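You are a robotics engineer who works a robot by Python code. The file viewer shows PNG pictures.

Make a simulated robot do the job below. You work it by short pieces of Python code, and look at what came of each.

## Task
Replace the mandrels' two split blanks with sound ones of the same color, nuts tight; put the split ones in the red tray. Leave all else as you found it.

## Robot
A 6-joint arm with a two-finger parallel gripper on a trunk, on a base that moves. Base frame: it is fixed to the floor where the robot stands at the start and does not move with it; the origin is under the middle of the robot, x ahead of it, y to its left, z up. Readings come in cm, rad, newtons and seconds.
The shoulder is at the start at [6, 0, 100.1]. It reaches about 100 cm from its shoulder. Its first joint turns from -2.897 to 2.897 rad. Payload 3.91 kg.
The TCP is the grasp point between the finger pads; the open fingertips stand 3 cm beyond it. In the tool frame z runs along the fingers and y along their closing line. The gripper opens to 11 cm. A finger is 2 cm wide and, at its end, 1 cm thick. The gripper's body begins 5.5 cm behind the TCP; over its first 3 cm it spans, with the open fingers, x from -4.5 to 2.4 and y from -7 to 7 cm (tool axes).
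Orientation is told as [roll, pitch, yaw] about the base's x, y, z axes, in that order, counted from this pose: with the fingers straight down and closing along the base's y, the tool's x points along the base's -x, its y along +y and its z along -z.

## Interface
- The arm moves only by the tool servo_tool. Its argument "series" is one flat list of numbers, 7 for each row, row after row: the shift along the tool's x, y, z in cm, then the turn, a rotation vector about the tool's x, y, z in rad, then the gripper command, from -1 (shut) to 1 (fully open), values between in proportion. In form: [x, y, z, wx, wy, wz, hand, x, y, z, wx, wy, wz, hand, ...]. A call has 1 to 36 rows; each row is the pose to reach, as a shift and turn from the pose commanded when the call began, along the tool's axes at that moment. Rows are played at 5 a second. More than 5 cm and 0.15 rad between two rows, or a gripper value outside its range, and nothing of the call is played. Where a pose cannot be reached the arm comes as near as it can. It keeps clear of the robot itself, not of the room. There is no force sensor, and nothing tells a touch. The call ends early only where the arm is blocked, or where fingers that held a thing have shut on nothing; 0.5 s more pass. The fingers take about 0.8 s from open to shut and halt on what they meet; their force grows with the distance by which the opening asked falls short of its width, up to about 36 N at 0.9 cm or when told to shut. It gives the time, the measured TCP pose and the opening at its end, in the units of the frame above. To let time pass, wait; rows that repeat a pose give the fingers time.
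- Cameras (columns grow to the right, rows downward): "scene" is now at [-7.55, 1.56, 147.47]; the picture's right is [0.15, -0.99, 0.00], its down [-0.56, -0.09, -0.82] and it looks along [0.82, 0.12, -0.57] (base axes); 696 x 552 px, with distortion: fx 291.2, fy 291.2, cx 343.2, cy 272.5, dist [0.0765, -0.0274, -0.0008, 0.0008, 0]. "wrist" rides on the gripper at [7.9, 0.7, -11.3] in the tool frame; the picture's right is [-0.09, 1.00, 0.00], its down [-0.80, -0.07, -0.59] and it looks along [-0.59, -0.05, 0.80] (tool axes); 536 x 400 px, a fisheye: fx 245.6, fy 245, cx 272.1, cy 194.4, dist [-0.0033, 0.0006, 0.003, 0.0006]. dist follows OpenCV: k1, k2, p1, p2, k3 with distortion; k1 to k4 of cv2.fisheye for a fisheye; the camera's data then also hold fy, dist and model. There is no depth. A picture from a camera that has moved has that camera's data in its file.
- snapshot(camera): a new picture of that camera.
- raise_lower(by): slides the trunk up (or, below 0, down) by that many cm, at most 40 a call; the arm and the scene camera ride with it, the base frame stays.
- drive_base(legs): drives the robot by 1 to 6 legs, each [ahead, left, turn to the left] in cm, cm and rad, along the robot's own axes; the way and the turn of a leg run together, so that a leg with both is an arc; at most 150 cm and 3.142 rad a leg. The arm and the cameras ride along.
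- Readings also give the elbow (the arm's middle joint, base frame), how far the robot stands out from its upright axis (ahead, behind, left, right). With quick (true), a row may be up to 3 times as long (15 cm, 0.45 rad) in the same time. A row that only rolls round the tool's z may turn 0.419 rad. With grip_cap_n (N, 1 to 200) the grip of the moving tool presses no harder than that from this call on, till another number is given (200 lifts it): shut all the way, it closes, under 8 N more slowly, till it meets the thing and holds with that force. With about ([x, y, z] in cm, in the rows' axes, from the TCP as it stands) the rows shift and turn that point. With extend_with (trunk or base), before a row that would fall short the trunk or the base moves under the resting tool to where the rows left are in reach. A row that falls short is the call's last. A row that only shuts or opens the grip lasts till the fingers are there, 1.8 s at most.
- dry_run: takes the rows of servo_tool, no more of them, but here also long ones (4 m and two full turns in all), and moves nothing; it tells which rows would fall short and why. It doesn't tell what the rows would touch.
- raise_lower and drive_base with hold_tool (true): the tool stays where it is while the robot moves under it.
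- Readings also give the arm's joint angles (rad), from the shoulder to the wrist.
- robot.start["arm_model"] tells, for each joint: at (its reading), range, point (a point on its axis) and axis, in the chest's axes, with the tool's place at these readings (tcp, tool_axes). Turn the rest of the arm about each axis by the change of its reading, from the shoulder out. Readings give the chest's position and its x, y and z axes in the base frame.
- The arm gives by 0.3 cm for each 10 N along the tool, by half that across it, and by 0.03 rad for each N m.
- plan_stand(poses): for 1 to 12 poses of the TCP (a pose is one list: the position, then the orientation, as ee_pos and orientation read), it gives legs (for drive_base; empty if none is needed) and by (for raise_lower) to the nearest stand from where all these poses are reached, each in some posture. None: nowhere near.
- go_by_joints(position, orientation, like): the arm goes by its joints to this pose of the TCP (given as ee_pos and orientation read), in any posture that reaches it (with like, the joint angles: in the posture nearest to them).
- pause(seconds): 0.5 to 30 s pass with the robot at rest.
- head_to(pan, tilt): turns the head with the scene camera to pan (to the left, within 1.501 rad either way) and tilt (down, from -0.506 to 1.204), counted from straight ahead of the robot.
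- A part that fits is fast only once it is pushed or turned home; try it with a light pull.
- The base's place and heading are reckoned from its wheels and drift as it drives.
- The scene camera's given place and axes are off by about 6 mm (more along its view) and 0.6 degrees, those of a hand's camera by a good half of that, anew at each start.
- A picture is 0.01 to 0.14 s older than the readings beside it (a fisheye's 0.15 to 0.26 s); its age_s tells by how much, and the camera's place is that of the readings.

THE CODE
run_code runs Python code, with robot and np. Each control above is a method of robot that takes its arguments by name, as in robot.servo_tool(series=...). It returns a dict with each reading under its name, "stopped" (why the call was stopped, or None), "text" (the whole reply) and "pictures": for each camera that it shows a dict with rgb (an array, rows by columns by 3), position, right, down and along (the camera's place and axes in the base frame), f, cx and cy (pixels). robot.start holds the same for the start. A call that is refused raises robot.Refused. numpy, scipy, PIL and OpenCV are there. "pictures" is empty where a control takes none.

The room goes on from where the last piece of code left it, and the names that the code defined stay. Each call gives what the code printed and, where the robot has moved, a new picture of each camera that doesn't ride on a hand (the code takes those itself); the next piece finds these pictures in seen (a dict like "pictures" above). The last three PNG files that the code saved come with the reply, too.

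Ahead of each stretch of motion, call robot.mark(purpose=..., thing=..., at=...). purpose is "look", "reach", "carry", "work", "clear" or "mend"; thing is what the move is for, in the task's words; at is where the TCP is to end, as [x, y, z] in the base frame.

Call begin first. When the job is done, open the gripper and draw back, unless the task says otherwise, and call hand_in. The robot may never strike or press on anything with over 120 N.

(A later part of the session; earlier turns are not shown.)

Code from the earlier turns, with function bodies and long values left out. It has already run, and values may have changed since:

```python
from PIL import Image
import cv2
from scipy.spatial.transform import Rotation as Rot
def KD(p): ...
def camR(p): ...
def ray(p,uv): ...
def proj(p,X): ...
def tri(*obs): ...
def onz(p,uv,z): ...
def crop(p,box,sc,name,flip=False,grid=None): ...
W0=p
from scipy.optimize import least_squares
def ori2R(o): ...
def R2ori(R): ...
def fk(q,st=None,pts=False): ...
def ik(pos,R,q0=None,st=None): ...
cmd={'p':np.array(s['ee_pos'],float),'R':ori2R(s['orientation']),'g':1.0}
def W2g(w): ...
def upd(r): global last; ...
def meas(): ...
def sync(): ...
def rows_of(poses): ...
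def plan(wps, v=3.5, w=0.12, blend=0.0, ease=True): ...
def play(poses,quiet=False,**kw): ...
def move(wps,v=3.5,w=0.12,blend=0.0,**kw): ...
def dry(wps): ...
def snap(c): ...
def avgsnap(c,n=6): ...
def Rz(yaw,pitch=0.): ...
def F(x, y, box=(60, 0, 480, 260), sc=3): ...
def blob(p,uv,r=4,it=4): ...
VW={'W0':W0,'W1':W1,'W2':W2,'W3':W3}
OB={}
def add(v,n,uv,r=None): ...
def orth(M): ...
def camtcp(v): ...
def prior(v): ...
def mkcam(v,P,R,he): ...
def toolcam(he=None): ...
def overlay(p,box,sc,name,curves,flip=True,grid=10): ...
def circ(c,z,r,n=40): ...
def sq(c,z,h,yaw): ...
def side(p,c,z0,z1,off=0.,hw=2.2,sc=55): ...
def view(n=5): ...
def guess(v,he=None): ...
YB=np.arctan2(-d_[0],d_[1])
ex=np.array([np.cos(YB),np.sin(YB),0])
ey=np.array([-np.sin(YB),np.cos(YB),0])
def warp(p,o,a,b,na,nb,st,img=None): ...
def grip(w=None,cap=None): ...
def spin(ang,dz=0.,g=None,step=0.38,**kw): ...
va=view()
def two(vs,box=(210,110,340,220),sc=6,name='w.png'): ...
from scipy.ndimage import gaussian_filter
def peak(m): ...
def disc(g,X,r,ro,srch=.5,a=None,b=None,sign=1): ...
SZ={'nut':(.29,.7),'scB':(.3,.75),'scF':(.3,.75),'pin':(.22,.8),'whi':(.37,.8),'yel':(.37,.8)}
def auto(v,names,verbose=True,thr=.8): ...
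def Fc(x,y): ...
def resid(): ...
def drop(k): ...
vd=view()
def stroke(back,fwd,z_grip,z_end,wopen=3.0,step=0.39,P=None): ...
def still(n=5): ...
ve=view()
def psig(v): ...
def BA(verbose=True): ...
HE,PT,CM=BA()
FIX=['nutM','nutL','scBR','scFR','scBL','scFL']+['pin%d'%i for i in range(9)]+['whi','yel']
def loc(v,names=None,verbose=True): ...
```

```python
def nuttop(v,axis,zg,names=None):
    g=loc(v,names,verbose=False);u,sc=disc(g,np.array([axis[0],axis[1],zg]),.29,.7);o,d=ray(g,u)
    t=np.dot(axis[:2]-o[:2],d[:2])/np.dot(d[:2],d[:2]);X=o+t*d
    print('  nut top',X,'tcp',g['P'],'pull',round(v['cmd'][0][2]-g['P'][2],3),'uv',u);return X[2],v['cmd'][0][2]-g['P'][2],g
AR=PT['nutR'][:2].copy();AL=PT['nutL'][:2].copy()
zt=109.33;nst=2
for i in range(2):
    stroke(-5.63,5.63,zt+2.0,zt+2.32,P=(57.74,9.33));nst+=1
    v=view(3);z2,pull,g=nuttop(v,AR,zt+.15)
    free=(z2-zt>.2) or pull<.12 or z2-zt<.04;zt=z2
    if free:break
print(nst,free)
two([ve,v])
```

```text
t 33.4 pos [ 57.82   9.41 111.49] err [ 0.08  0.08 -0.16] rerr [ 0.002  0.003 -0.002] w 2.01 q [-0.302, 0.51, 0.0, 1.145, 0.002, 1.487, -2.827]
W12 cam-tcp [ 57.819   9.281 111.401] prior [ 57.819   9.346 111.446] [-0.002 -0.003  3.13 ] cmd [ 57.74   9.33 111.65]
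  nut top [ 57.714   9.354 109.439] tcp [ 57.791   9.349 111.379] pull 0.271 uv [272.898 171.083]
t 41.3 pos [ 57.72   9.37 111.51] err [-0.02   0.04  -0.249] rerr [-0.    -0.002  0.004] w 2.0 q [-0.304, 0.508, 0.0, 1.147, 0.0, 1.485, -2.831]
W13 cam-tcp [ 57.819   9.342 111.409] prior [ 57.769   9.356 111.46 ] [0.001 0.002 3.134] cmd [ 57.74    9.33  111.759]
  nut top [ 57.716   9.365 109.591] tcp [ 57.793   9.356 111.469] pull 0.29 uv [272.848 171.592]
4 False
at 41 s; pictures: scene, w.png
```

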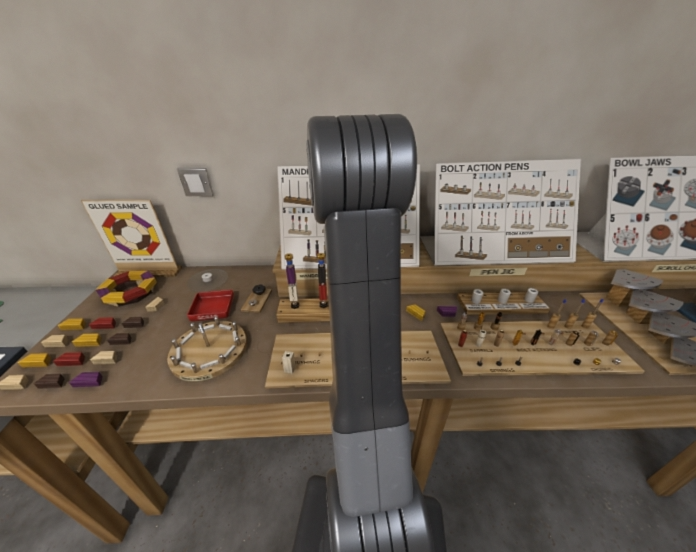

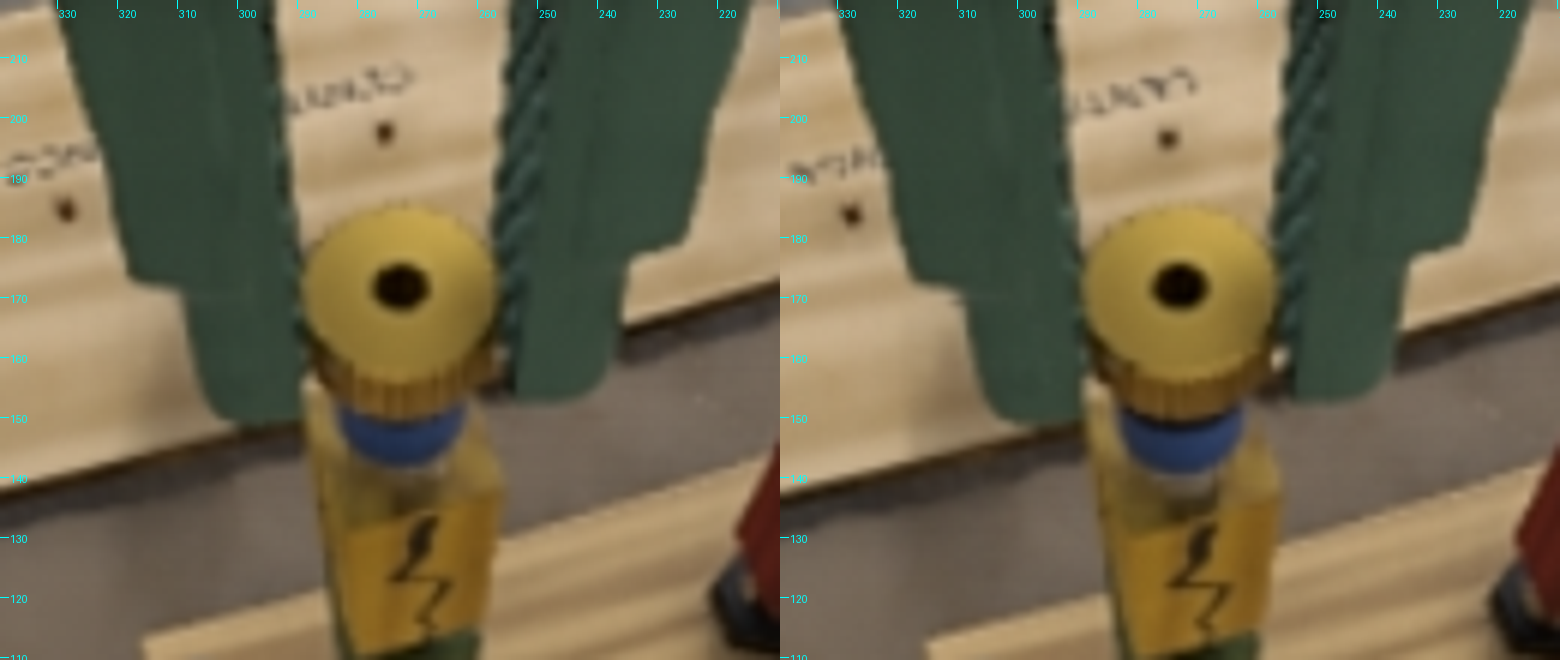

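```python
vp=v
for i in range(2):
    stroke(-5.63,5.63,zt+2.08,zt+2.45,P=(57.72,9.35));nst+=1
    v=view(3);z2,pull,g=nuttop(v,AR,zt+.15)
    free=(z2-zt>.22) or pull<.15 or z2-zt<.04;zt=z2
    if free:break
print(nst,free)
two([vp,v])
```

```text
t 49.0 pos [ 57.78   9.23 111.86] err [ 0.06  -0.12  -0.181] rerr [ 0.005 -0.     0.007] w 2.0 q [-0.302, 0.506, 0.0, 1.134, 0.003, 1.497, -2.834]
W14 cam-tcp [ 57.713   9.39  111.974] prior [ 57.746   9.31  111.917] [-0.005 -0.     3.137] cmd [ 57.72    9.35  112.041]
  nut top [ 57.715   9.355 109.981] tcp [ 57.784   9.348 111.961] pull 0.081 uv [272.89  170.783]
5 True
at 49 s; pictures: scene, w.png
```

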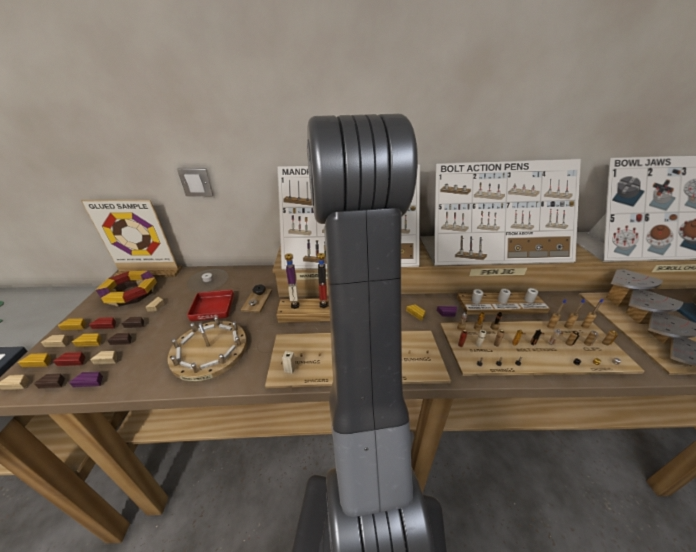

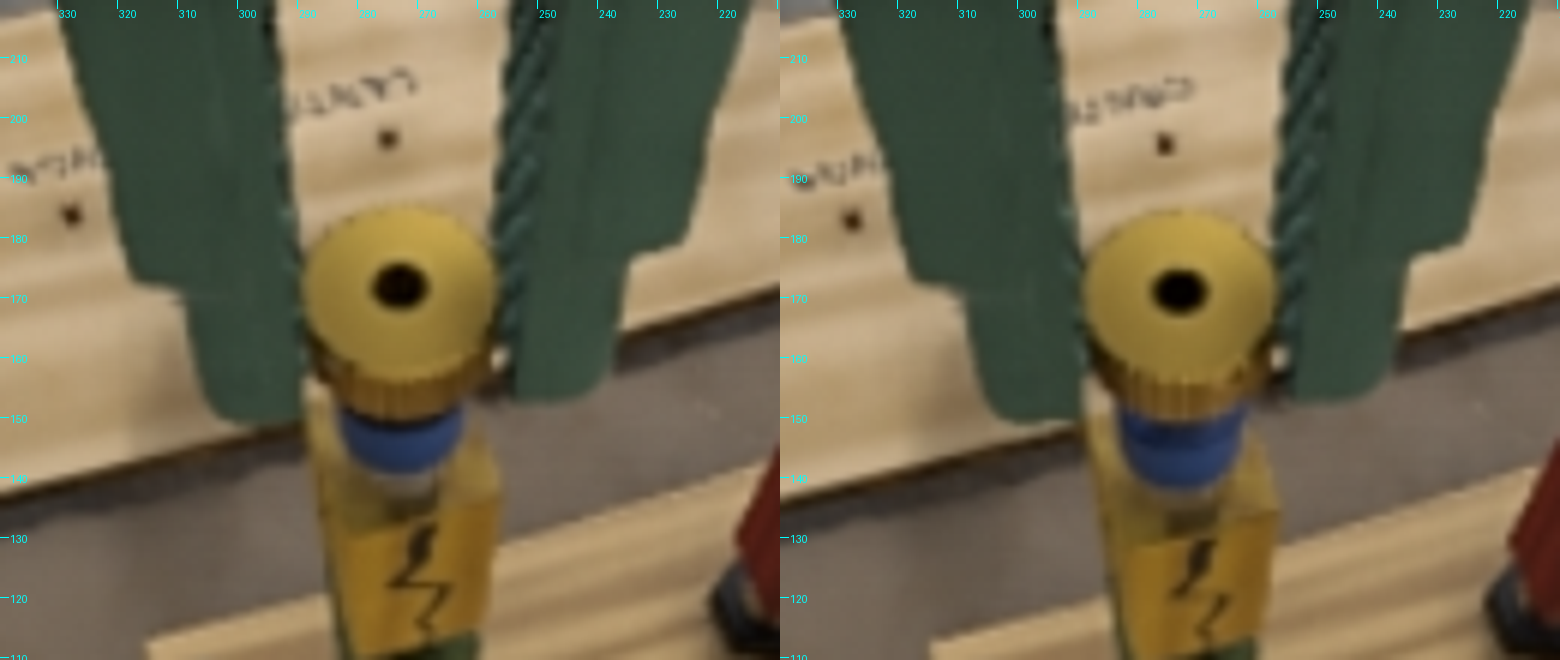

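```python
def zaxis(g,uv,axis,r=0.):
    o,d=ray(g,uv);h=np.linalg.norm(d[:2]);t=np.dot(axis[:2]-o[:2],d[:2])/h**2-r/h;return o+t*d
for n,uv,r_ in [('spacer top',(272.7,145.2),.75),('spacer bot',(272.7,137.8),.75),('nut bot edge',(272.8,149.6),1.05),('blank top',(272.5,129.3),1.02)]: print(n,zaxis(g,uv,AR,r_))
def hp(im):
    a=im.astype(np.float32).mean(2);a=a-gaussian_filter(a,10);a=gaussian_filter(a,1.5);return (a-a.mean())/a.std()
def sweep(c,views,zs,na=120,nb=40):
    sc=[]
    for z in zs:
        I=[hp(warp(g_,(c[0],c[1],z),ey,ex,na,nb,.05)) for g_ in views]
        sc.append(np.mean([(I[i]*I[j]).mean() for i in range(len(I)) for j in range(i)]))
    return zs[np.argmax(sc)],max(sc)
zs=np.arange(88,90,.02)
print(sweep(PT['pin3']-2.1*ex+-1.5*ey,[CM['W2'],CM['W3']],zs),sweep(PT['pin5']-2.1*ex+1.5*ey,[CM['W2'],CM['W3']],zs),sweep(PT['pin2']-2.1*ex+1.5*ey,[CM['W2'],CM['W3'],CM['W4']],zs,70),sweep(PT['pin6']-2.1*ex-2*ey,[CM['W2'],CM['W10'],CM['W4']],zs,70),sweep(PT['pin3']-2.1*ex,[CM['W2'],CM['W10']],zs,60))
print('corner BL',tri((CM['W2'],F(546,669)),(CM['W4'],F(1046,459)),(CM['W7'],Fc(356,692))),'BR',tri((CM['W3'],F(618,162)),(CM['W4'],F(342,221)),(CM['W7'],Fc(1250,569))))
```

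```text
spacer top [ 58.461   9.277 107.767]
spacer bot [ 58.46    9.273 106.458]
nut bot edge [ 58.758   9.239 109.082]
blank top [ 58.73    9.256 105.401]
(np.float64(89.11999999999978), np.float32(0.93774945)) (np.float64(89.07999999999979), np.float32(0.8336326)) (np.float64(89.13999999999977), np.float32(0.91805047)) (np.float64(89.11999999999978), np.float32(0.81112987)) (np.float64(89.11999999999978), np.float32(0.7386324))
corner BL (array([44.852, 28.691, 89.24 ]), [0.0, 0.05, 0.05]) BR (array([ 52.72 , -13.62 ,  88.835]), [0.02, 0.01, 0.01])
at 49 s; pictures: none, as the robot has not moved
```

```python
ZB=89.12;RW=Rz(YB)
def resync(g,rot=False):
    cmd['p']=g['P'].copy()
    if rot: cmd['R']=g['R'].copy()
cmd['p']=np.array([57.76,9.35,111.96])
NR=(PT['pin7']-5*ex)[:2]
robot.mark(purpose='carry',thing='nut of the right mandrel',at=[*NR,92.35])
move([((57.74,9.36,114.5),None,None,1.5),((50,2,114),Rz(2.1),None),((*NR,101),Rz(0.6),None),((*NR,93.6),RW,None,2.5)],w=0.145,blend=1.5)
v=still();g=loc(v)
crop(v,(0,0,536,260),3,'w2.png',flip=True,grid=20)
```

```text
t 54.7 pos [38.99 -8.1  93.59] err [ 0.105  0.07  -0.01 ] rerr [-0.001  0.004  0.005] w 2.0 q [0.049, 0.353, 0.0, 1.96, -0.002, 0.831, -0.234]
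W15 cam-tcp [39.04  -8.102 93.44 ] prior [39.01  -8.101 93.51 ] [-0.     0.004  0.188] cmd [38.885 -8.17  93.6  ]
no landmarks
at 55 s; pictures: scene, w2.png
```

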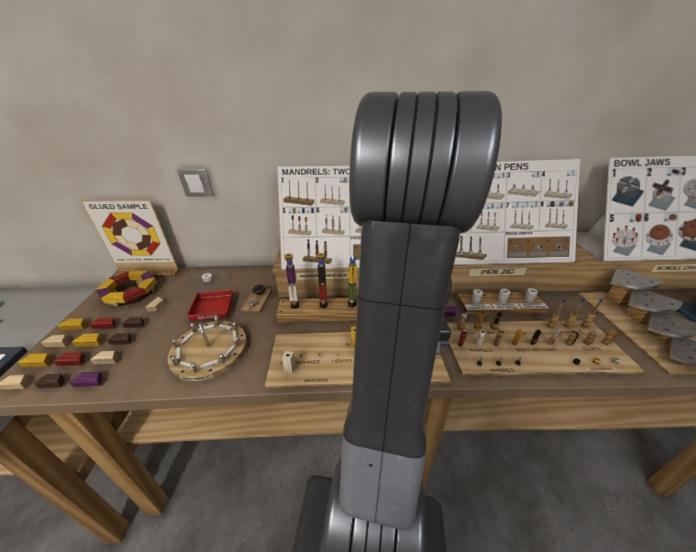

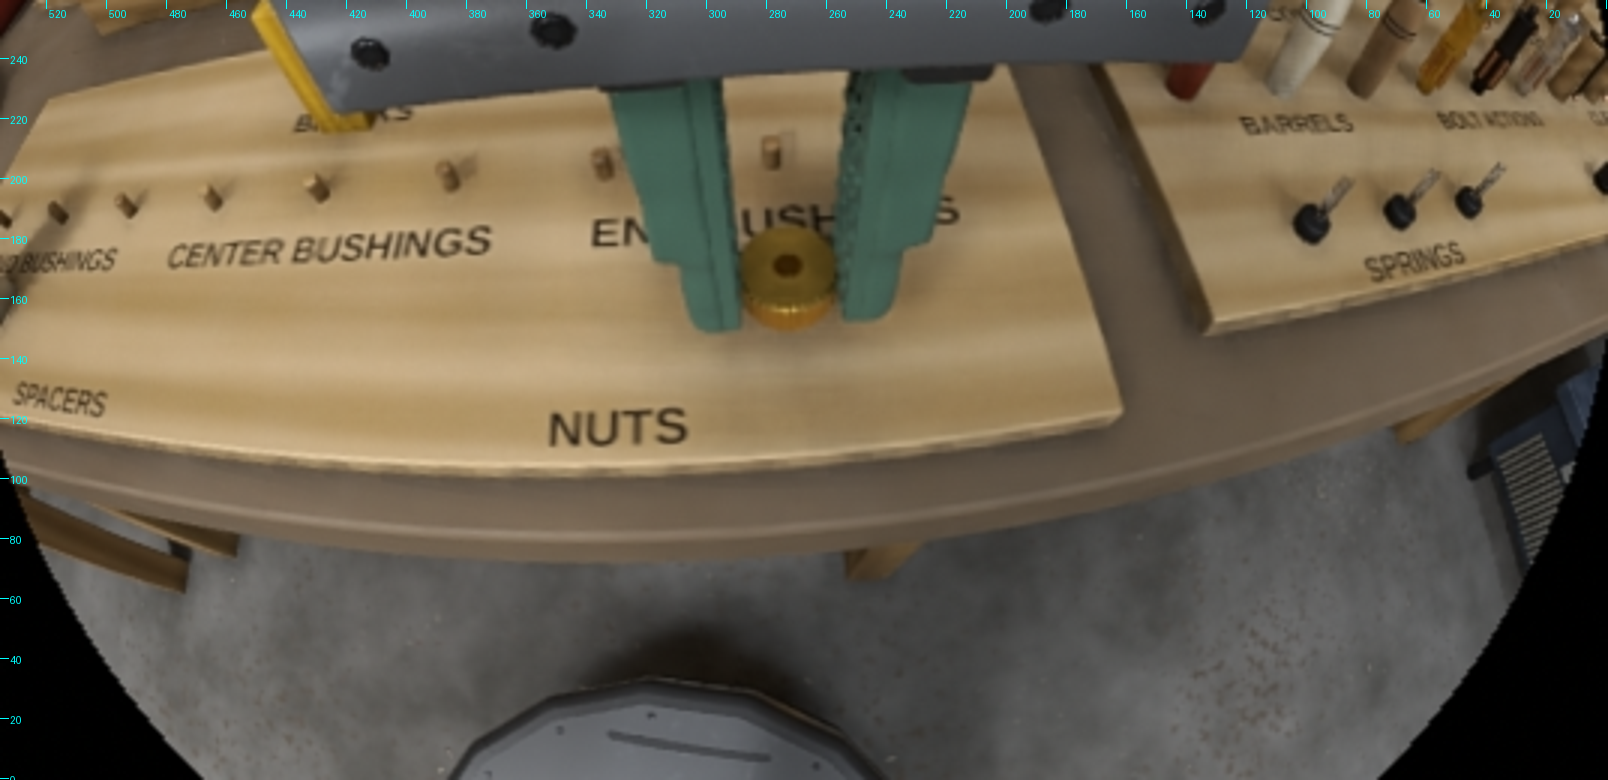

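```python
TP={}
def gray(g): return g['rgb'].astype(np.float32).mean(2)
def mkpatch(n,g,uv,z=None,w=2.4,h=1.6):
    X=onz(g,uv,ZB if z is None else z);st=.04
    TP[n]=dict(T=warp(g,X,ey,ex,2*int(w/2/st)+1,2*int(h/2/st)+1,st,gray(g)),d=np.linalg.norm(X-g['position']));PT[n]=X
    OB[n]={g['name']:tuple(uv)}
def fpatch(g,n,srch=.5):
    T=TP[n]['T'];st=.04;m=int(srch/st);X=PT[n]
    d=np.linalg.norm(X-g['position'])
    if d>TP[n]['d']: T=gaussian_filter(T,np.sqrt(d*d-TP[n]['d']**2)/245*.9/st)
    im=warp(g,X,ey,ex,T.shape[1]+2*m,T.shape[0]+2*m,st,gray(g))
    pk=peak(cv2.matchTemplate(im,T,cv2.TM_CCOEFF_NORMED))
    if pk is None: return None,0
    return proj(g,X+pk[1]*st*ey+pk[0]*st*ex),pk[2]
def find(g,n,srch): return fpatch(g,n,srch) if n in TP else disc(g,PT[n],*SZ[n[:3]],srch=srch)
W15=v;g15=guess(v)
for i,xy in enumerate([(618,428),(612,232),(785,217),(455,241),(385,244),(320,248),(255,251),(200,254),(85,260),(60,398)]): mkpatch('tx%d'%i,g15,Fc(*xy),w={0:3.4,1:1.2,2:1.7}.get(i,2.4),h=1.6 if i!=2 else 1.0)
FIX=['nutM','nutL','scBR','scFR','scBL','scFL','whi','yel']+list(TP)
def loc(v,names=None,verbose=True):
    g=guess(v);P0,R0_=prior(v);SG=psig(v)
    for it,(sr,th_) in enumerate(((.6,.85),(.3,.82))):
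        ob=[]
        for n in (names or FIX):
            uv=proj(g,PT[n])
            if not(8<uv[0]<528 and 6<uv[1]<232) or np.hypot(uv[0]-272,uv[1]-194)>268: continue
            u,sc=find(g,n,sr)
            if sc>th_: ob.append((n,u,.6 if n[:3]=='pin' else .3 if n in TP else .2))
        if not ob: print('no landmarks');g['ob']=[];return g
        X=np.array([PT[o[0]] for o in ob]);U=np.array([o[1] for o in ob]);sg=np.array([o[2] for o in ob])[:,None]
        mk=lambda d: mkcam(v,P0+d[:3],Rot.from_rotvec(d[3:]).as_matrix()@R0_,HE)
        o=least_squares(lambda d:np.r_[d/SG,((proj(mk(d),X).reshape(-1,2)-U)/sg).ravel()],np.zeros(6),loss='soft_l1',f_scale=1.5,x_scale=SG)
        g=mk(o.x)
    g['ob']=ob;LC[v['name']]=g
    if verbose: print('  loc',v['name'],g['P'],R2ori(g['R']),'vs cmd',g['P']-v['cmd'][0] if 'cmd' in v else '','sd',np.sqrt(np.diag(np.linalg.inv(o.jac.T@o.jac)))[:3],{a[0]:round(float(np.linalg.norm(proj(g,PT[a[0]])-a[1])),1) for a in ob})
    return g
LC={}
VW['W15']=W15
for k in ('W2','W3','W4','W5','W10'):
    for n in TP:
        u,sc=fpatch(CM[k],n)
        if sc>.85: OB[n][k]=tuple(u);print(k,n,round(float(sc),2),(u-proj(CM[k],PT[n])).round(1),end=';')
HE,PT,CM=BA(False);print({n:PT[n] for n in TP},CM['W15']['P'])
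resync(CM['W15'])
move([(cmd['p']*[1,1,0]+[0,0,92.27],None,None)],v=.7)
v=still();g=loc(v)
two([W15,v])
```

```text
W2 tx0 0.96 [0.1 0.3];W2 tx3 0.86 [-0.1  0.4];W2 tx4 0.94 [-0.5  0.3];W2 tx5 0.93 [-0.6  0.5];W2 tx6 0.92 [-0.7  0.7];W2 tx7 0.94 [-0.8  0.9];W2 tx8 0.96 [-1.1  1.5];W2 tx9 0.95 [-0.9  1.7];W3 tx3 0.89 [0.1 0.6];W3 tx4 0.95 [0.  0.6];W3 tx5 0.92 [0.3 0.8];W3 tx6 0.94 [0.2 1. ];W3 tx7 0.94 [0.2 1.2];W3 tx8 0.96 [0.3 1.7];W3 tx9 0.93 [0.6 1.5];W4 tx0 0.87 [ 0.6 -0. ];W4 tx4 0.9 [0.5 0.4];W4 tx8 0.91 [1.3 0.8];W5 tx2 0.86 [ 1.5 -0.5];W5 tx8 0.92 [1.3 0.8];rms 0.3749979154485975 he [-0.036 -0.036  0.027  0.003 -0.003 -0.   ] sd [0.055 0.044 0.223 0.001 0.002 0.002]
Traceback (most recent call last):
  File "code31", line 43, in <module>
    HE,PT,CM=BA(False);print({n:PT[n] for n in TP},CM['W15']['P'])
                                ~~^^^
KeyError: 'tx1'
at 55 s; pictures: none, as the robot has not moved
```

```python
PT['tx1']=onz(CM['W15'],OB['tx1']['W15'],ZB)
print({n:PT[n] for n in PT},CM['W15']['P'])
resync(CM['W15'])
def toz(z,v=1.0,g=None,**kw): return move([(cmd['p']*[1,1,0]+[0,0,z],None,g)],v=v,**kw)
toz(92.27,.7)
v=still();g=loc(v)
two([W15,v])
```

```text
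{'nutL': array([ 54.571,  26.067, 109.097]), 'nutM': array([ 56.131,  17.737, 109.099]), 'scBL': array([56.105, 30.355, 91.352]), 'scFL': array([51.705, 29.548, 91.352]), 'scFR': array([56.298,  5.183, 91.306]), 'yel': array([44.76 ,  6.906, 94.293]), 'whi': array([34.396, 21.514, 94.379]), 'nutR': array([ 57.717,   9.416, 109.142]), 'scBR': array([60.634,  6.001, 91.321]), 'pin2': array([39.632, 15.422, 89.503]), 'pin3': array([40.52 , 10.909, 89.389]), 'pin4': array([41.343,  6.418, 89.376]), 'pin5': array([42.173,  1.898, 89.465]), 'pin6': array([42.924, -2.674, 89.333]), 'pin0': array([37.911, 24.422, 89.434]), 'pin1': array([38.75 , 19.931, 89.432]), 'pin8': array([ 44.694, -11.634,  89.48 ]), 'pin7': array([43.825, -7.166, 89.452]), 'tx0': array([35.883, -4.648, 89.108]), 'tx2': array([42.089, -7.789, 89.033]), 'tx3': array([40.254,  1.028, 89.16 ]), 'tx4': array([39.858,  3.244, 89.171]), 'tx5': array([39.433,  5.485, 89.172]), 'tx6': array([38.963,  8.02 , 89.19 ]), 'tx7': array([38.5  , 10.445, 89.2  ]), 'tx8': array([37.288, 16.798, 89.218]), 'tx9': array([32.361, 14.377, 89.23 ]), 'tx1': array([41.081, -3.351, 89.12 ])} [39.017 -8.14  93.53 ]
t 56.2 pos [38.96 -8.14 92.75] err [-0.057 -0.     0.48 ] rerr [-0.001  0.004  0.005] w 2.0 q [0.049, 0.375, 0.0, 1.969, -0.002, 0.799, -0.234]
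W16 cam-tcp [39.129 -8.182 92.723] prior [39.044 -8.161 92.737] [0.    0.003 0.188] cmd [39.017 -8.14  92.27 ]
  loc W16 [38.977 -8.122 92.657] [-0.001  0.003  0.188] vs cmd [-0.04   0.018  0.387] sd [0.021 0.015 0.031] {'tx0': 0.1, 'tx1': 0.1, 'tx2': 0.1, 'tx3': 0.1, 'tx4': 0.3, 'tx5': 0.1, 'tx6': 0.0, 'tx7': 0.0, 'tx8': 0.1, 'tx9': 0.2}
at 57 s; pictures: scene, w.png
```

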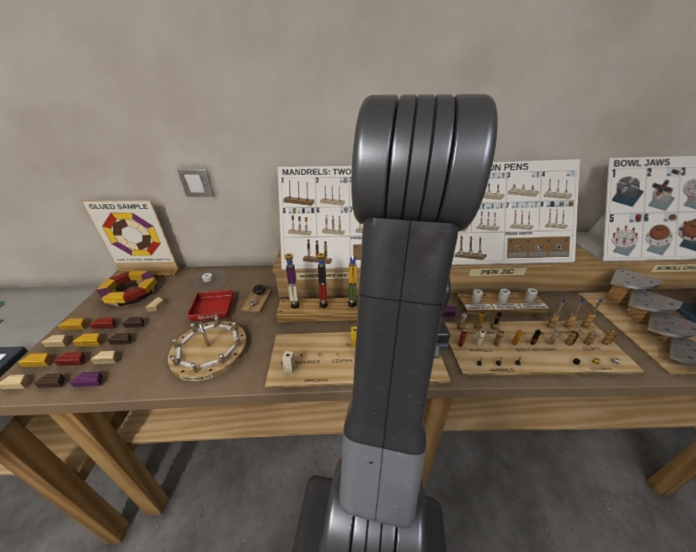

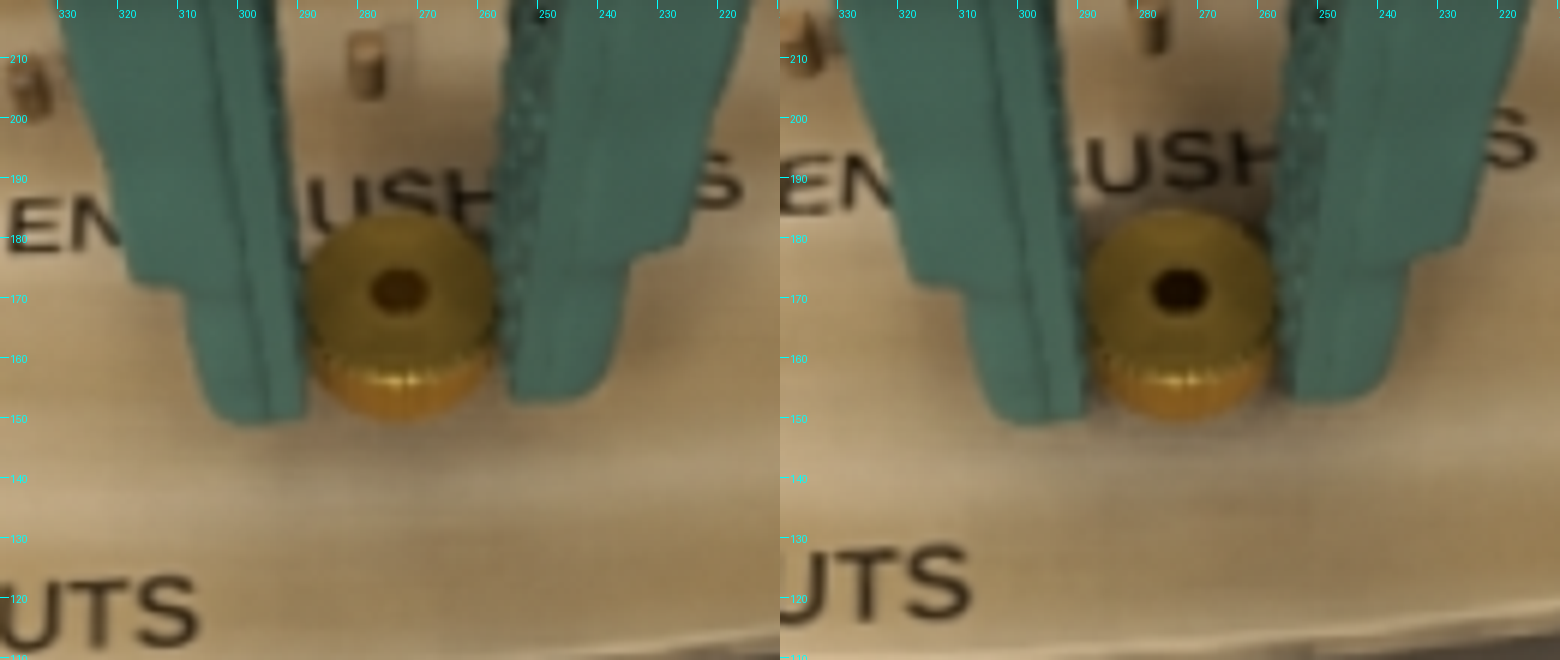

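```python
PARK={'nutR':g['P'].copy()};REF={'nutR_board':g}
robot.mark(purpose='clear',thing='nut of the right mandrel',at=[*cmd['p'][:2],92.65])
def release(z,w):
    P=cmd['p']*[1,1,0]+[0,0,z]
    return play([(P,cmd['R'],cmd['g']),(P,cmd['R'],W2g(w))])
release(92.62,3.4)
v1=view(2)
robot.mark(purpose='reach',thing='spacer of the right mandrel',at=[*AR,109.5])
move([((*cmd['p'][:2],98),None,None,2.5),((50,3,113.5),None,None),((*AR,114),None,W2g(3.0)),((*AR,111.3),None,None,2)],v=4,blend=1.5)
v=still();g=loc(v)
two([v1,v])
```

```text
t 57.6 pos [38.89 -7.87 92.62] err [-0.127  0.27   0.   ] rerr [-0.    -0.005 -0.005] w 3.39 q [0.047, 0.37, 0.0, 1.974, 0.0, 0.792, -0.225]
W17 cam-tcp [39.116 -7.999 92.612] prior [39.003 -7.935 92.616] [-0.001 -0.005  0.178] cmd [39.017 -8.14  92.62 ]
t 61.4 pos [ 57.61   9.44 111.42] err [-0.109  0.041  0.12 ] rerr [ 0.002  0.    -0.001] w 3.12 q [-0.304, 0.506, 0.0, 1.148, 0.003, 1.485, 0.119]
W18 cam-tcp [ 57.929   9.432 111.559] prior [ 57.775   9.431 111.494] [ 0.003 -0.     0.183] cmd [ 57.719   9.399 111.3  ]
  loc W18 [ 57.668   9.503 111.361] [ 0.004 -0.002  0.186] vs cmd [-0.052  0.105  0.061] sd [0.021 0.024 0.023] {'nutM': 0.1, 'nutL': 0.1, 'scBR': 0.1, 'scFR': 0.1, 'scFL': 0.0}
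at 62 s; pictures: scene, w.png
```

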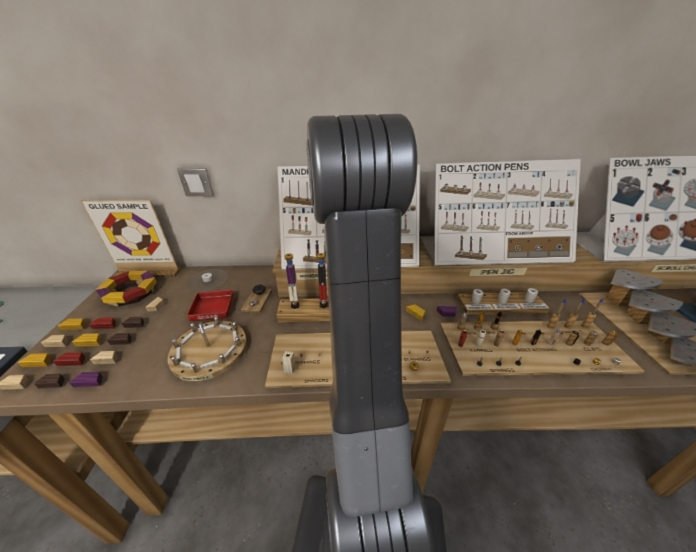

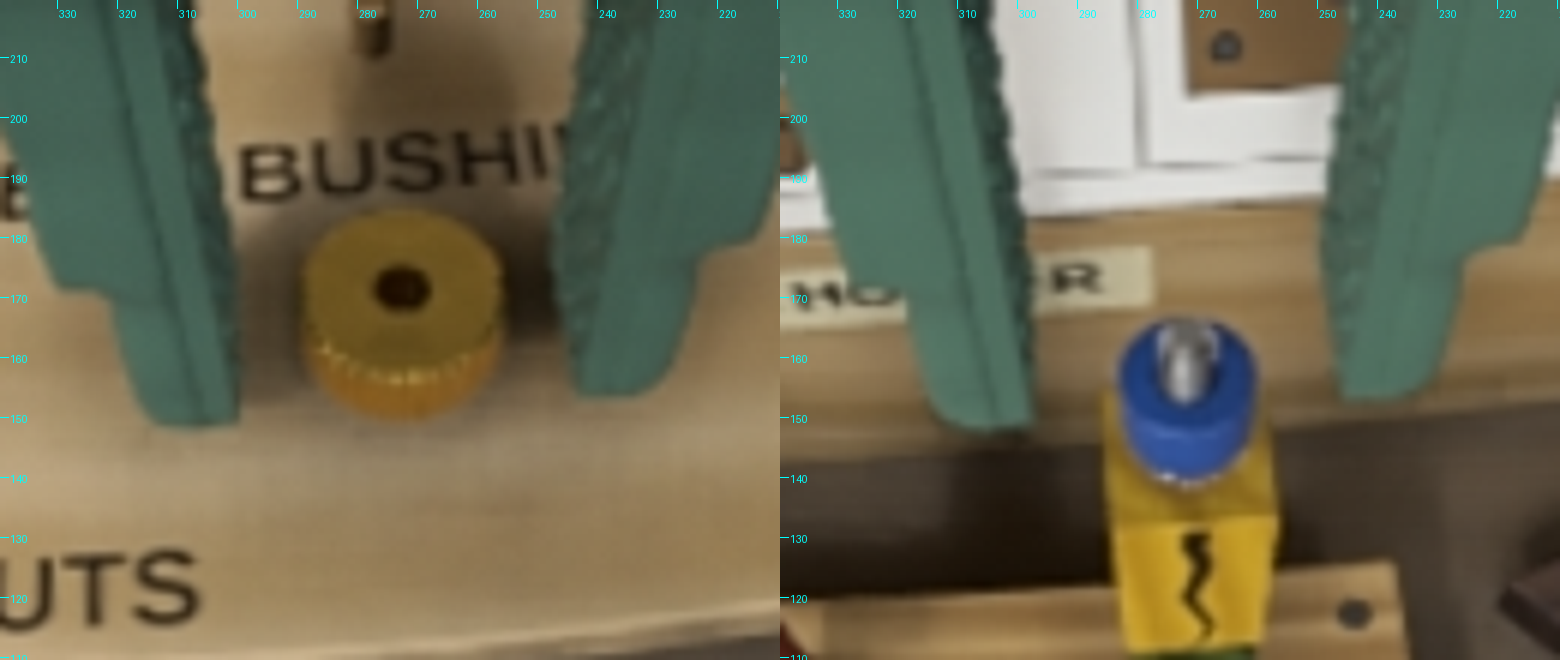

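```python
AR=PT['nutR'][:2].copy();AL=PT['nutL'][:2].copy()
print('rod top',zaxis(g,(271.7,162.3),AR),'spacer top centre',zaxis(g,(271.6,156.8),AR),zaxis(g,(271.6,147.2),AR,.78),'bot',zaxis(g,(271.6,139.8),AR,.78),'blank',zaxis(g,(271.6,132.9),AR,1.02))
def ov(g,curves,box=(245,125,300,185),sc=14,name='w.png'):
    overlay(g,box,sc,name,[(proj(g,c),col) for c,col in curves])
    a=np.array(Image.open(name));b=np.array(crop(g,box,sc,'/tmp/t.jpg',True,10));Image.fromarray(np.hstack([a,b])).save(name)
ov(g,[(circ(AR,108.4,.3),'red'),(circ(AR,107.65,.78),'yellow'),(circ(AR,106.4,.78),'yellow'),(sq(AR,105.5,1.02,YB),'cyan')])
```

```text
rod top [ 57.716   9.424 108.374] spacer top centre [ 57.717   9.418 107.592] [ 56.94    9.343 107.676] bot [ 56.94    9.343 106.443] blank [ 56.702   9.32  105.715]
at 62 s; pictures: w.png
```

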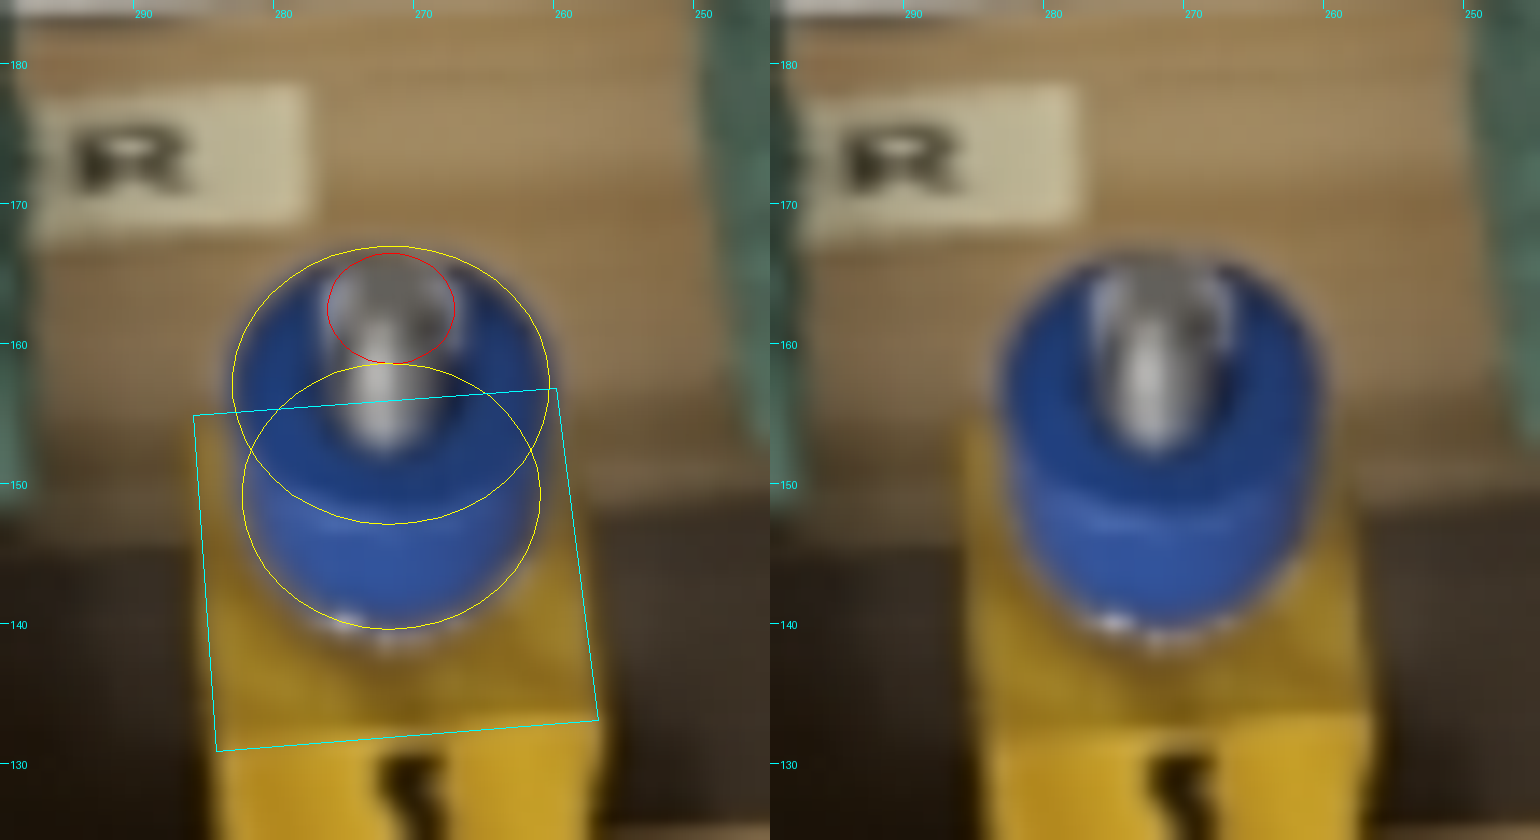

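```python
resync(g)
move([((*AR,109.55),None,W2g(2.6))],v=1.2)
grip(cap=22)
va_=view();ga=loc(va_);REF['spR_rod']=ga
SR=(PT['pin3']-5*ex)[:2]
robot.mark(purpose='carry',thing='spacer of the right mandrel',at=[*SR,92.3])
cmd['p'][2]=ga['P'][2]
zpl=89.19+(ga['P'][2]-106.4)
move([((*AR,113.3),None,None,1.5),((50,9.6,112),None,None),((*SR,101),None,None),((*SR,zpl+1.0),None,None,2.5)],v=4,blend=1.2)
v=still();g=loc(v)
two([va_,v]);crop(v,(0,0,536,260),3,'w2.png',flip=True,grid=20);print(zpl)
```

```text
t 63.6 pos [ 57.8    9.44 109.66] err [0.083 0.024 0.11 ] rerr [ 0.002  0.001 -0.001] w 2.5 q [-0.302, 0.52, 0.0, 1.182, 0.003, 1.442, 0.119]
t 64.4 pos [ 57.62   9.35 109.65] err [-0.097 -0.066  0.1  ] rerr [ 0.     0.    -0.001] w 1.5 q [-0.304, 0.517, 0.0, 1.185, 0.002, 1.44, 0.12]
W19 cam-tcp [ 57.798   9.39  109.706] prior [ 57.709   9.37  109.678] [0.001 0.    0.183] cmd [ 57.717   9.416 109.55 ]
  loc W19 [ 57.678   9.476 109.553] [ 0.002 -0.004  0.187] vs cmd [-0.039  0.061  0.003] sd [0.022 0.025 0.02 ] {'nutM': 0.1, 'nutL': 0.1, 'scBR': 0.1, 'scFR': 0.0, 'scFL': 0.0}
t 68.1 pos [35.53  9.95 93.56] err [-0.073 -0.052  0.217] rerr [ 0.     0.    -0.001] w 1.5 q [-0.532, 0.3, 0.0, 2.037, 0.002, 0.803, 0.347]
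W20 cam-tcp [35.71   9.897 93.438] prior [35.64   9.948 93.479] [0.002 0.    0.182] cmd [35.603 10.002 93.343]
  loc W20 [35.645 10.031 93.403] [0.003 0.    0.183] vs cmd [0.042 0.029 0.06 ] sd [0.011 0.018 0.014] {'whi': 0.1, 'tx0': 0.2, 'tx1': 0.1, 'tx3': 0.1, 'tx4': 0.0, 'tx5': 0.0, 'tx8': 0.3, 'tx9': 0.4}
92.34307397507165
at 69 s; pictures: scene, w.png, w2.png
```

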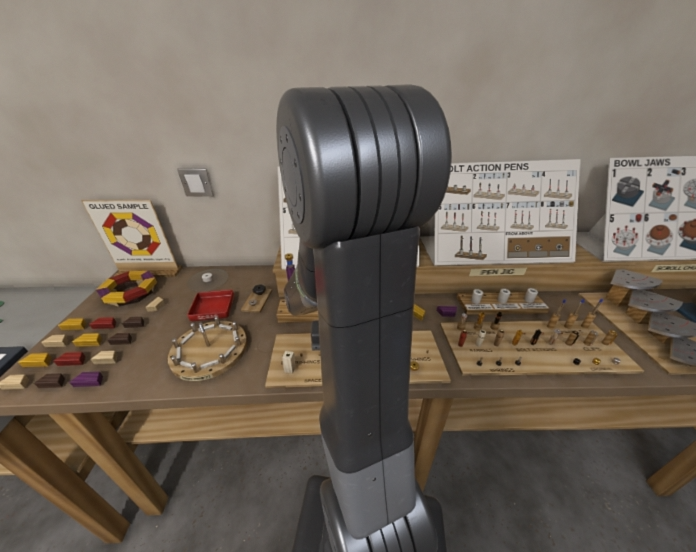

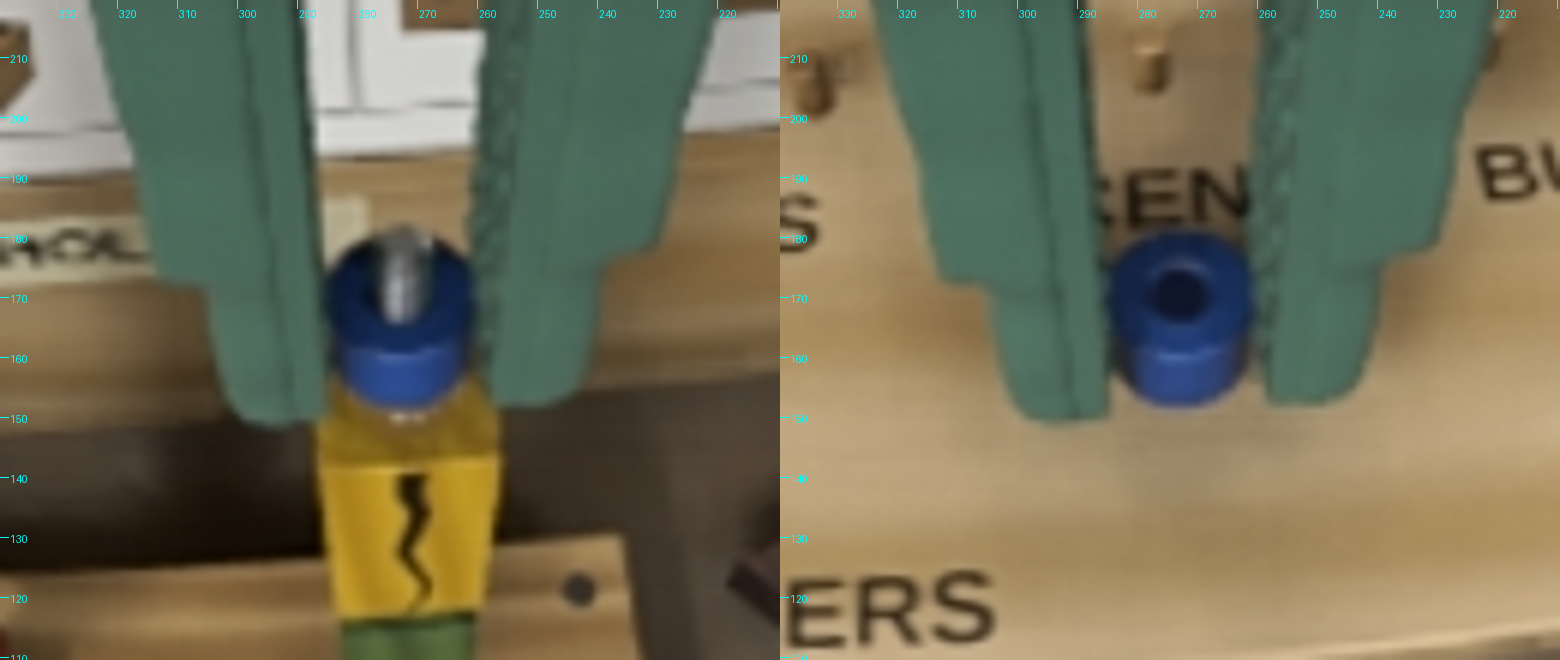

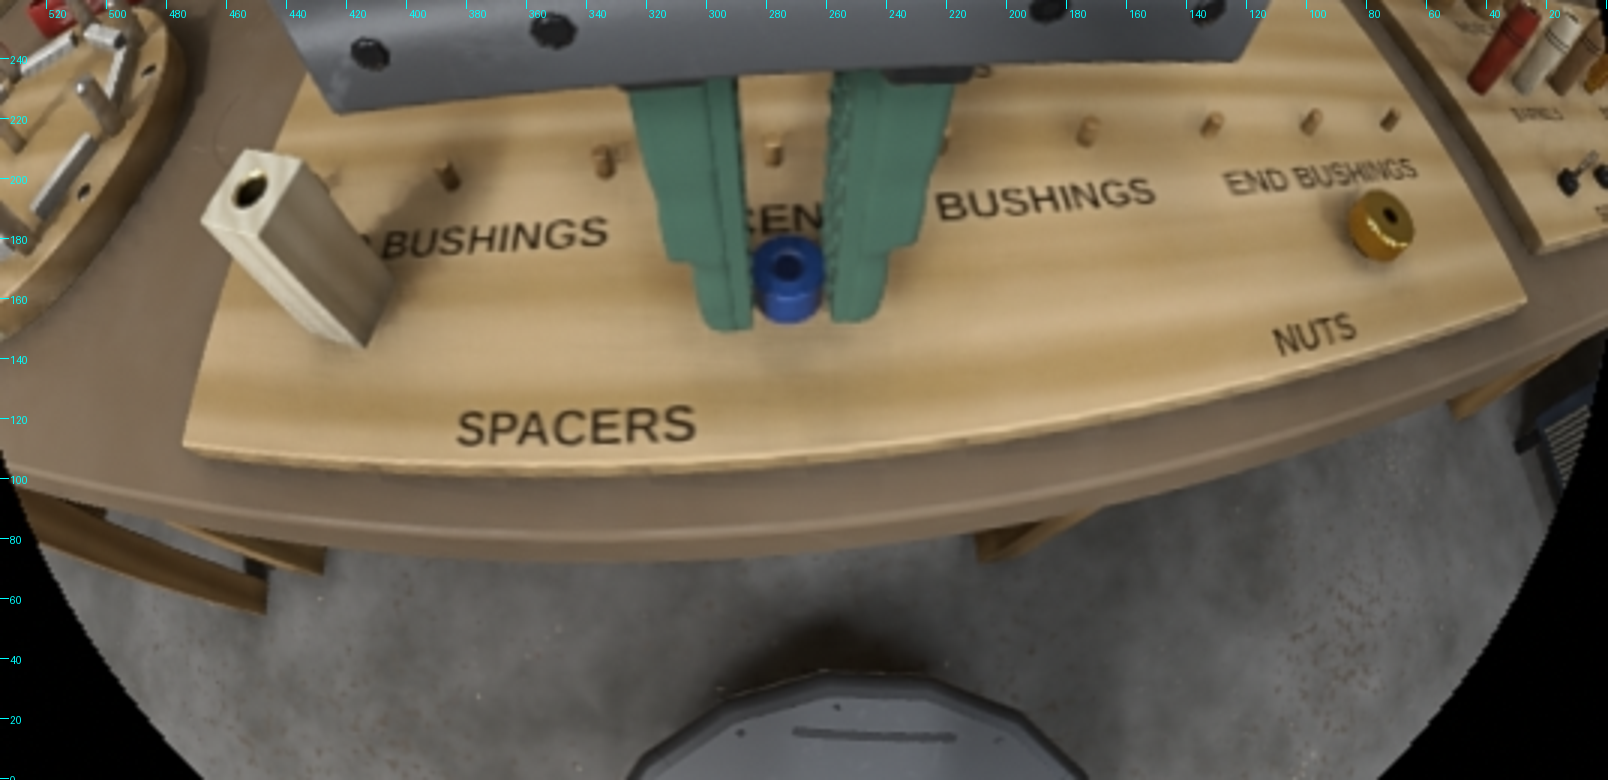

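```python
W20=v;g20=g
resync(g);toz(zpl-.08,.7)
v=still();g=loc(v);PARK['spR']=g['P'].copy();REF['spR_board']=g
robot.mark(purpose='clear',thing='spacer of the right mandrel',at=list(g['P']))
release(g['P'][2],2.8)
robot.mark(purpose='reach',thing='end bushing of the right mandrel',at=[*AR,108.75])
move([((*cmd['p'][:2],99),None,None,2.5),((50,9.5,113.3),None,None),((*AR,113.7),None,W2g(2.5)),((*AR,109.8),None,None,2)],v=4,blend=1.5)
v=still();g=loc(v)
ov(g,[(circ(AR,108.65,.2),'red'),(circ(AR,106.4,.62),'yellow'),(circ(AR,105.65,.62),'yellow'),(sq(AR,105.65,1.04,YB),'cyan')])
```

```text
t 69.6 pos [35.61  9.94 92.35] err [-0.035 -0.091  0.087] rerr [ 0.     0.    -0.001] w 1.5 q [-0.534, 0.328, 0.0, 2.049, 0.002, 0.761, 0.349]
W21 cam-tcp [35.649  9.923 92.357] prior [35.629  9.931 92.354] [0.001 0.    0.182] cmd [35.645 10.031 92.263]
  loc W21 [35.624 10.007 92.276] [0.004 0.    0.183] vs cmd [-0.021 -0.024  0.013] sd [0.011 0.018 0.014] {'whi': 0.1, 'tx0': 0.2, 'tx1': 0.1, 'tx3': 0.1, 'tx4': 0.1, 'tx9': 0.4}
t 71.0 pos [35.65  9.98 92.32] err [ 0.005 -0.051  0.044] rerr [ 0.     0.    -0.001] w 2.78 q [-0.534, 0.33, 0.0, 2.049, 0.002, 0.761, 0.349]
t 74.9 pos [ 57.64   9.29 109.81] err [-0.077 -0.126  0.01 ] rerr [ 0.002  0.001 -0.001] w 2.52 q [-0.302, 0.515, 0.0, 1.183, 0.003, 1.443, 0.119]
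W22 cam-tcp [ 57.595   9.35  109.792] prior [ 57.612   9.325 109.801] [0.002 0.002 0.183] cmd [ 57.717   9.416 109.8  ]
  loc W22 [ 57.603   9.439 109.711] [0.003 0.001 0.186] vs cmd [-0.114  0.023 -0.089] sd [0.019 0.022 0.02 ] {'nutM': 0.1, 'nutL': 0.1, 'scBR': 0.2, 'scFR': 0.1, 'scFL': 0.1}
at 75 s; pictures: scene, w.png
```

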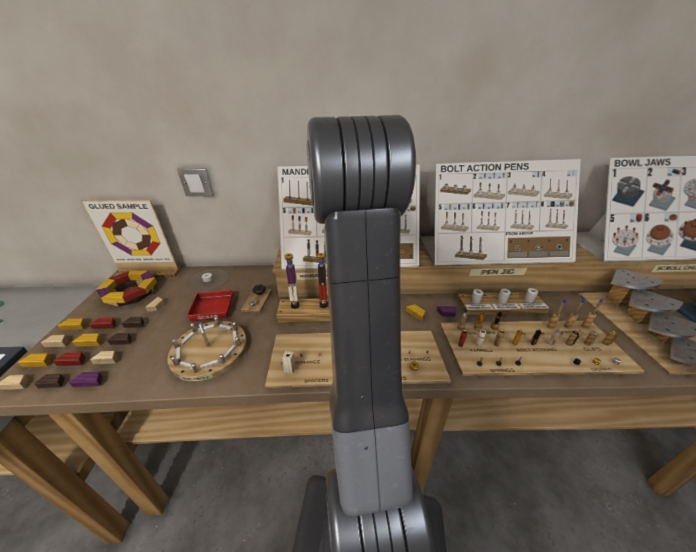

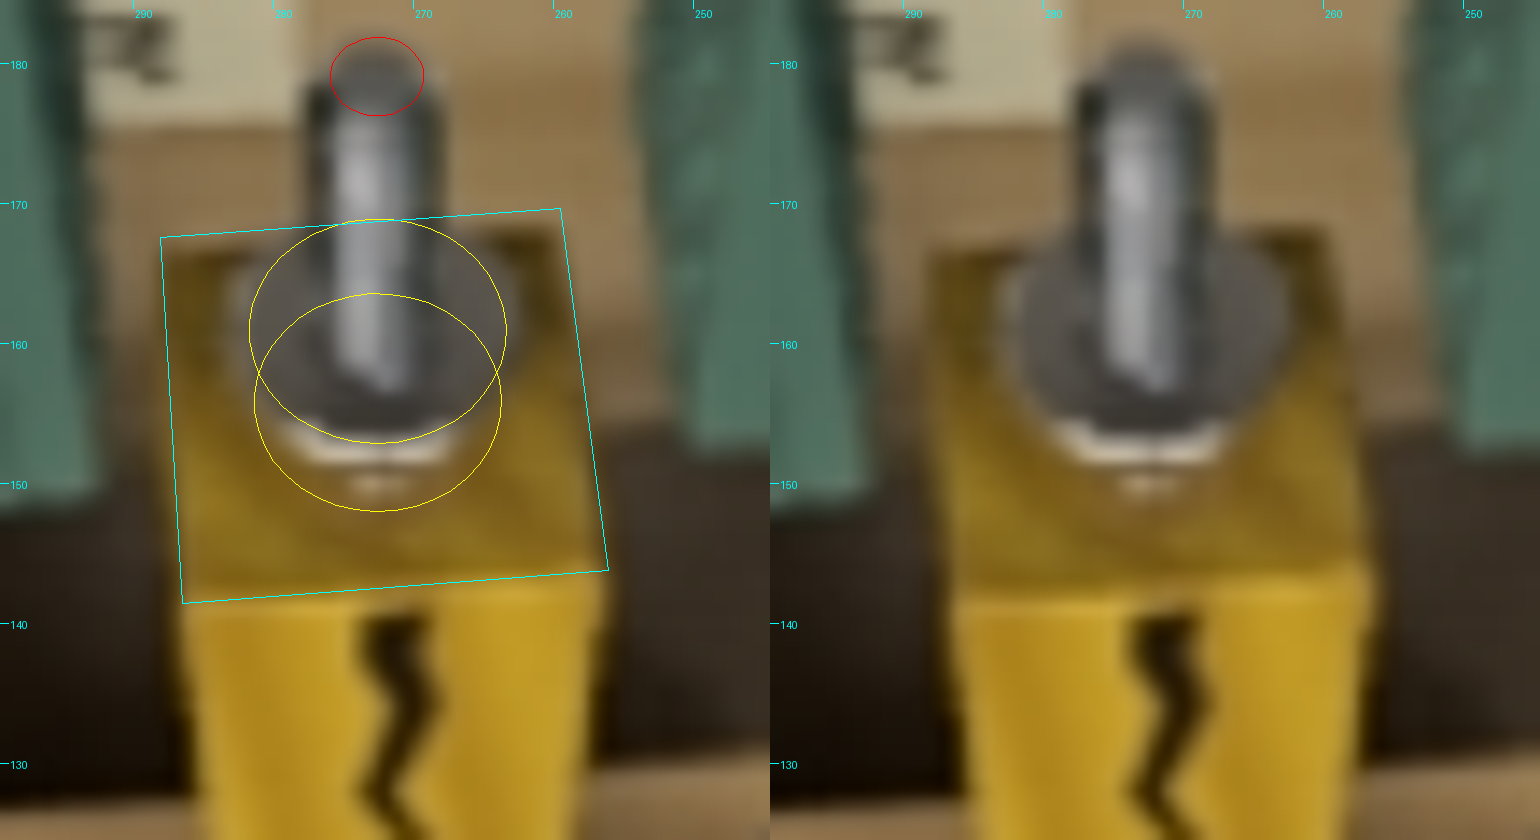

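```python
resync(g);REF['bushR_top']=g
move([((*AR,108.66),None,W2g(2.3))],v=1.0)
grip()
va_=view();ga=loc(va_);REF['buR_rod']=ga
BR=PT['pin6'][:2]
robot.mark(purpose='carry',thing='end bushing of the right mandrel',at=[*BR,92.8])
cmd['p'][2]=ga['P'][2]
move([((*AR,114),None,None,1.5),((50,2.5,112.5),None,None),((*BR,103),None,None),((*BR,95.6),None,None,2.5)],v=4,blend=1.2)
v=still();g=loc(v)
two([va_,v]);crop(v,(0,0,536,260),3,'w2.png',flip=True,grid=20)
```

```text
t 76.4 pos [ 57.71   9.35 108.76] err [-0.007 -0.066  0.1  ] rerr [0.002 0.003 0.002] w 2.19 q [-0.302, 0.524, 0.0, 1.199, 0.003, 1.421, 0.117]
t 77.3 pos [ 57.7    9.34 108.79] err [-0.017 -0.076  0.13 ] rerr [ 0.003 -0.005  0.001] w 1.35 q [-0.302, 0.52, 0.0, 1.204, 0.002, 1.41, 0.119]
W23 cam-tcp [ 57.865   9.422 108.761] prior [ 57.783   9.381 108.776] [ 0.003 -0.005  0.184] cmd [ 57.717   9.416 108.66 ]
  loc W23 [ 57.681   9.459 108.686] [ 0.002 -0.006  0.187] vs cmd [-0.036  0.043  0.026] sd [0.02  0.023 0.018] {'nutM': 0.0, 'nutL': 0.0, 'scBR': 0.0, 'scFR': 0.0, 'scFL': 0.1}
t 81.1 pos [43.13 -2.84 95.64] err [ 0.206 -0.166  0.04 ] rerr [ 0.003 -0.003  0.001] w 1.35 q [-0.098, 0.368, 0.0, 1.854, 0.003, 0.916, -0.087]
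W24 cam-tcp [43.104 -2.875 95.659] prior [43.122 -2.857 95.644] [ 0.002 -0.003  0.184] cmd [42.924 -2.674 95.6  ]
  loc W24 [43.087 -2.794 95.554] [ 0.002 -0.003  0.185] vs cmd [ 0.163 -0.121 -0.046] sd [0.016 0.014 0.023] {'yel': 0.3, 'tx0': 0.1, 'tx1': 0.1, 'tx2': 0.4, 'tx3': 0.0, 'tx4': 0.3, 'tx5': 0.1, 'tx6': 0.1, 'tx7': 0.1, 'tx8': 0.1, 'tx9': 0.0}
at 82 s; pictures: scene, w.png, w2.png
```

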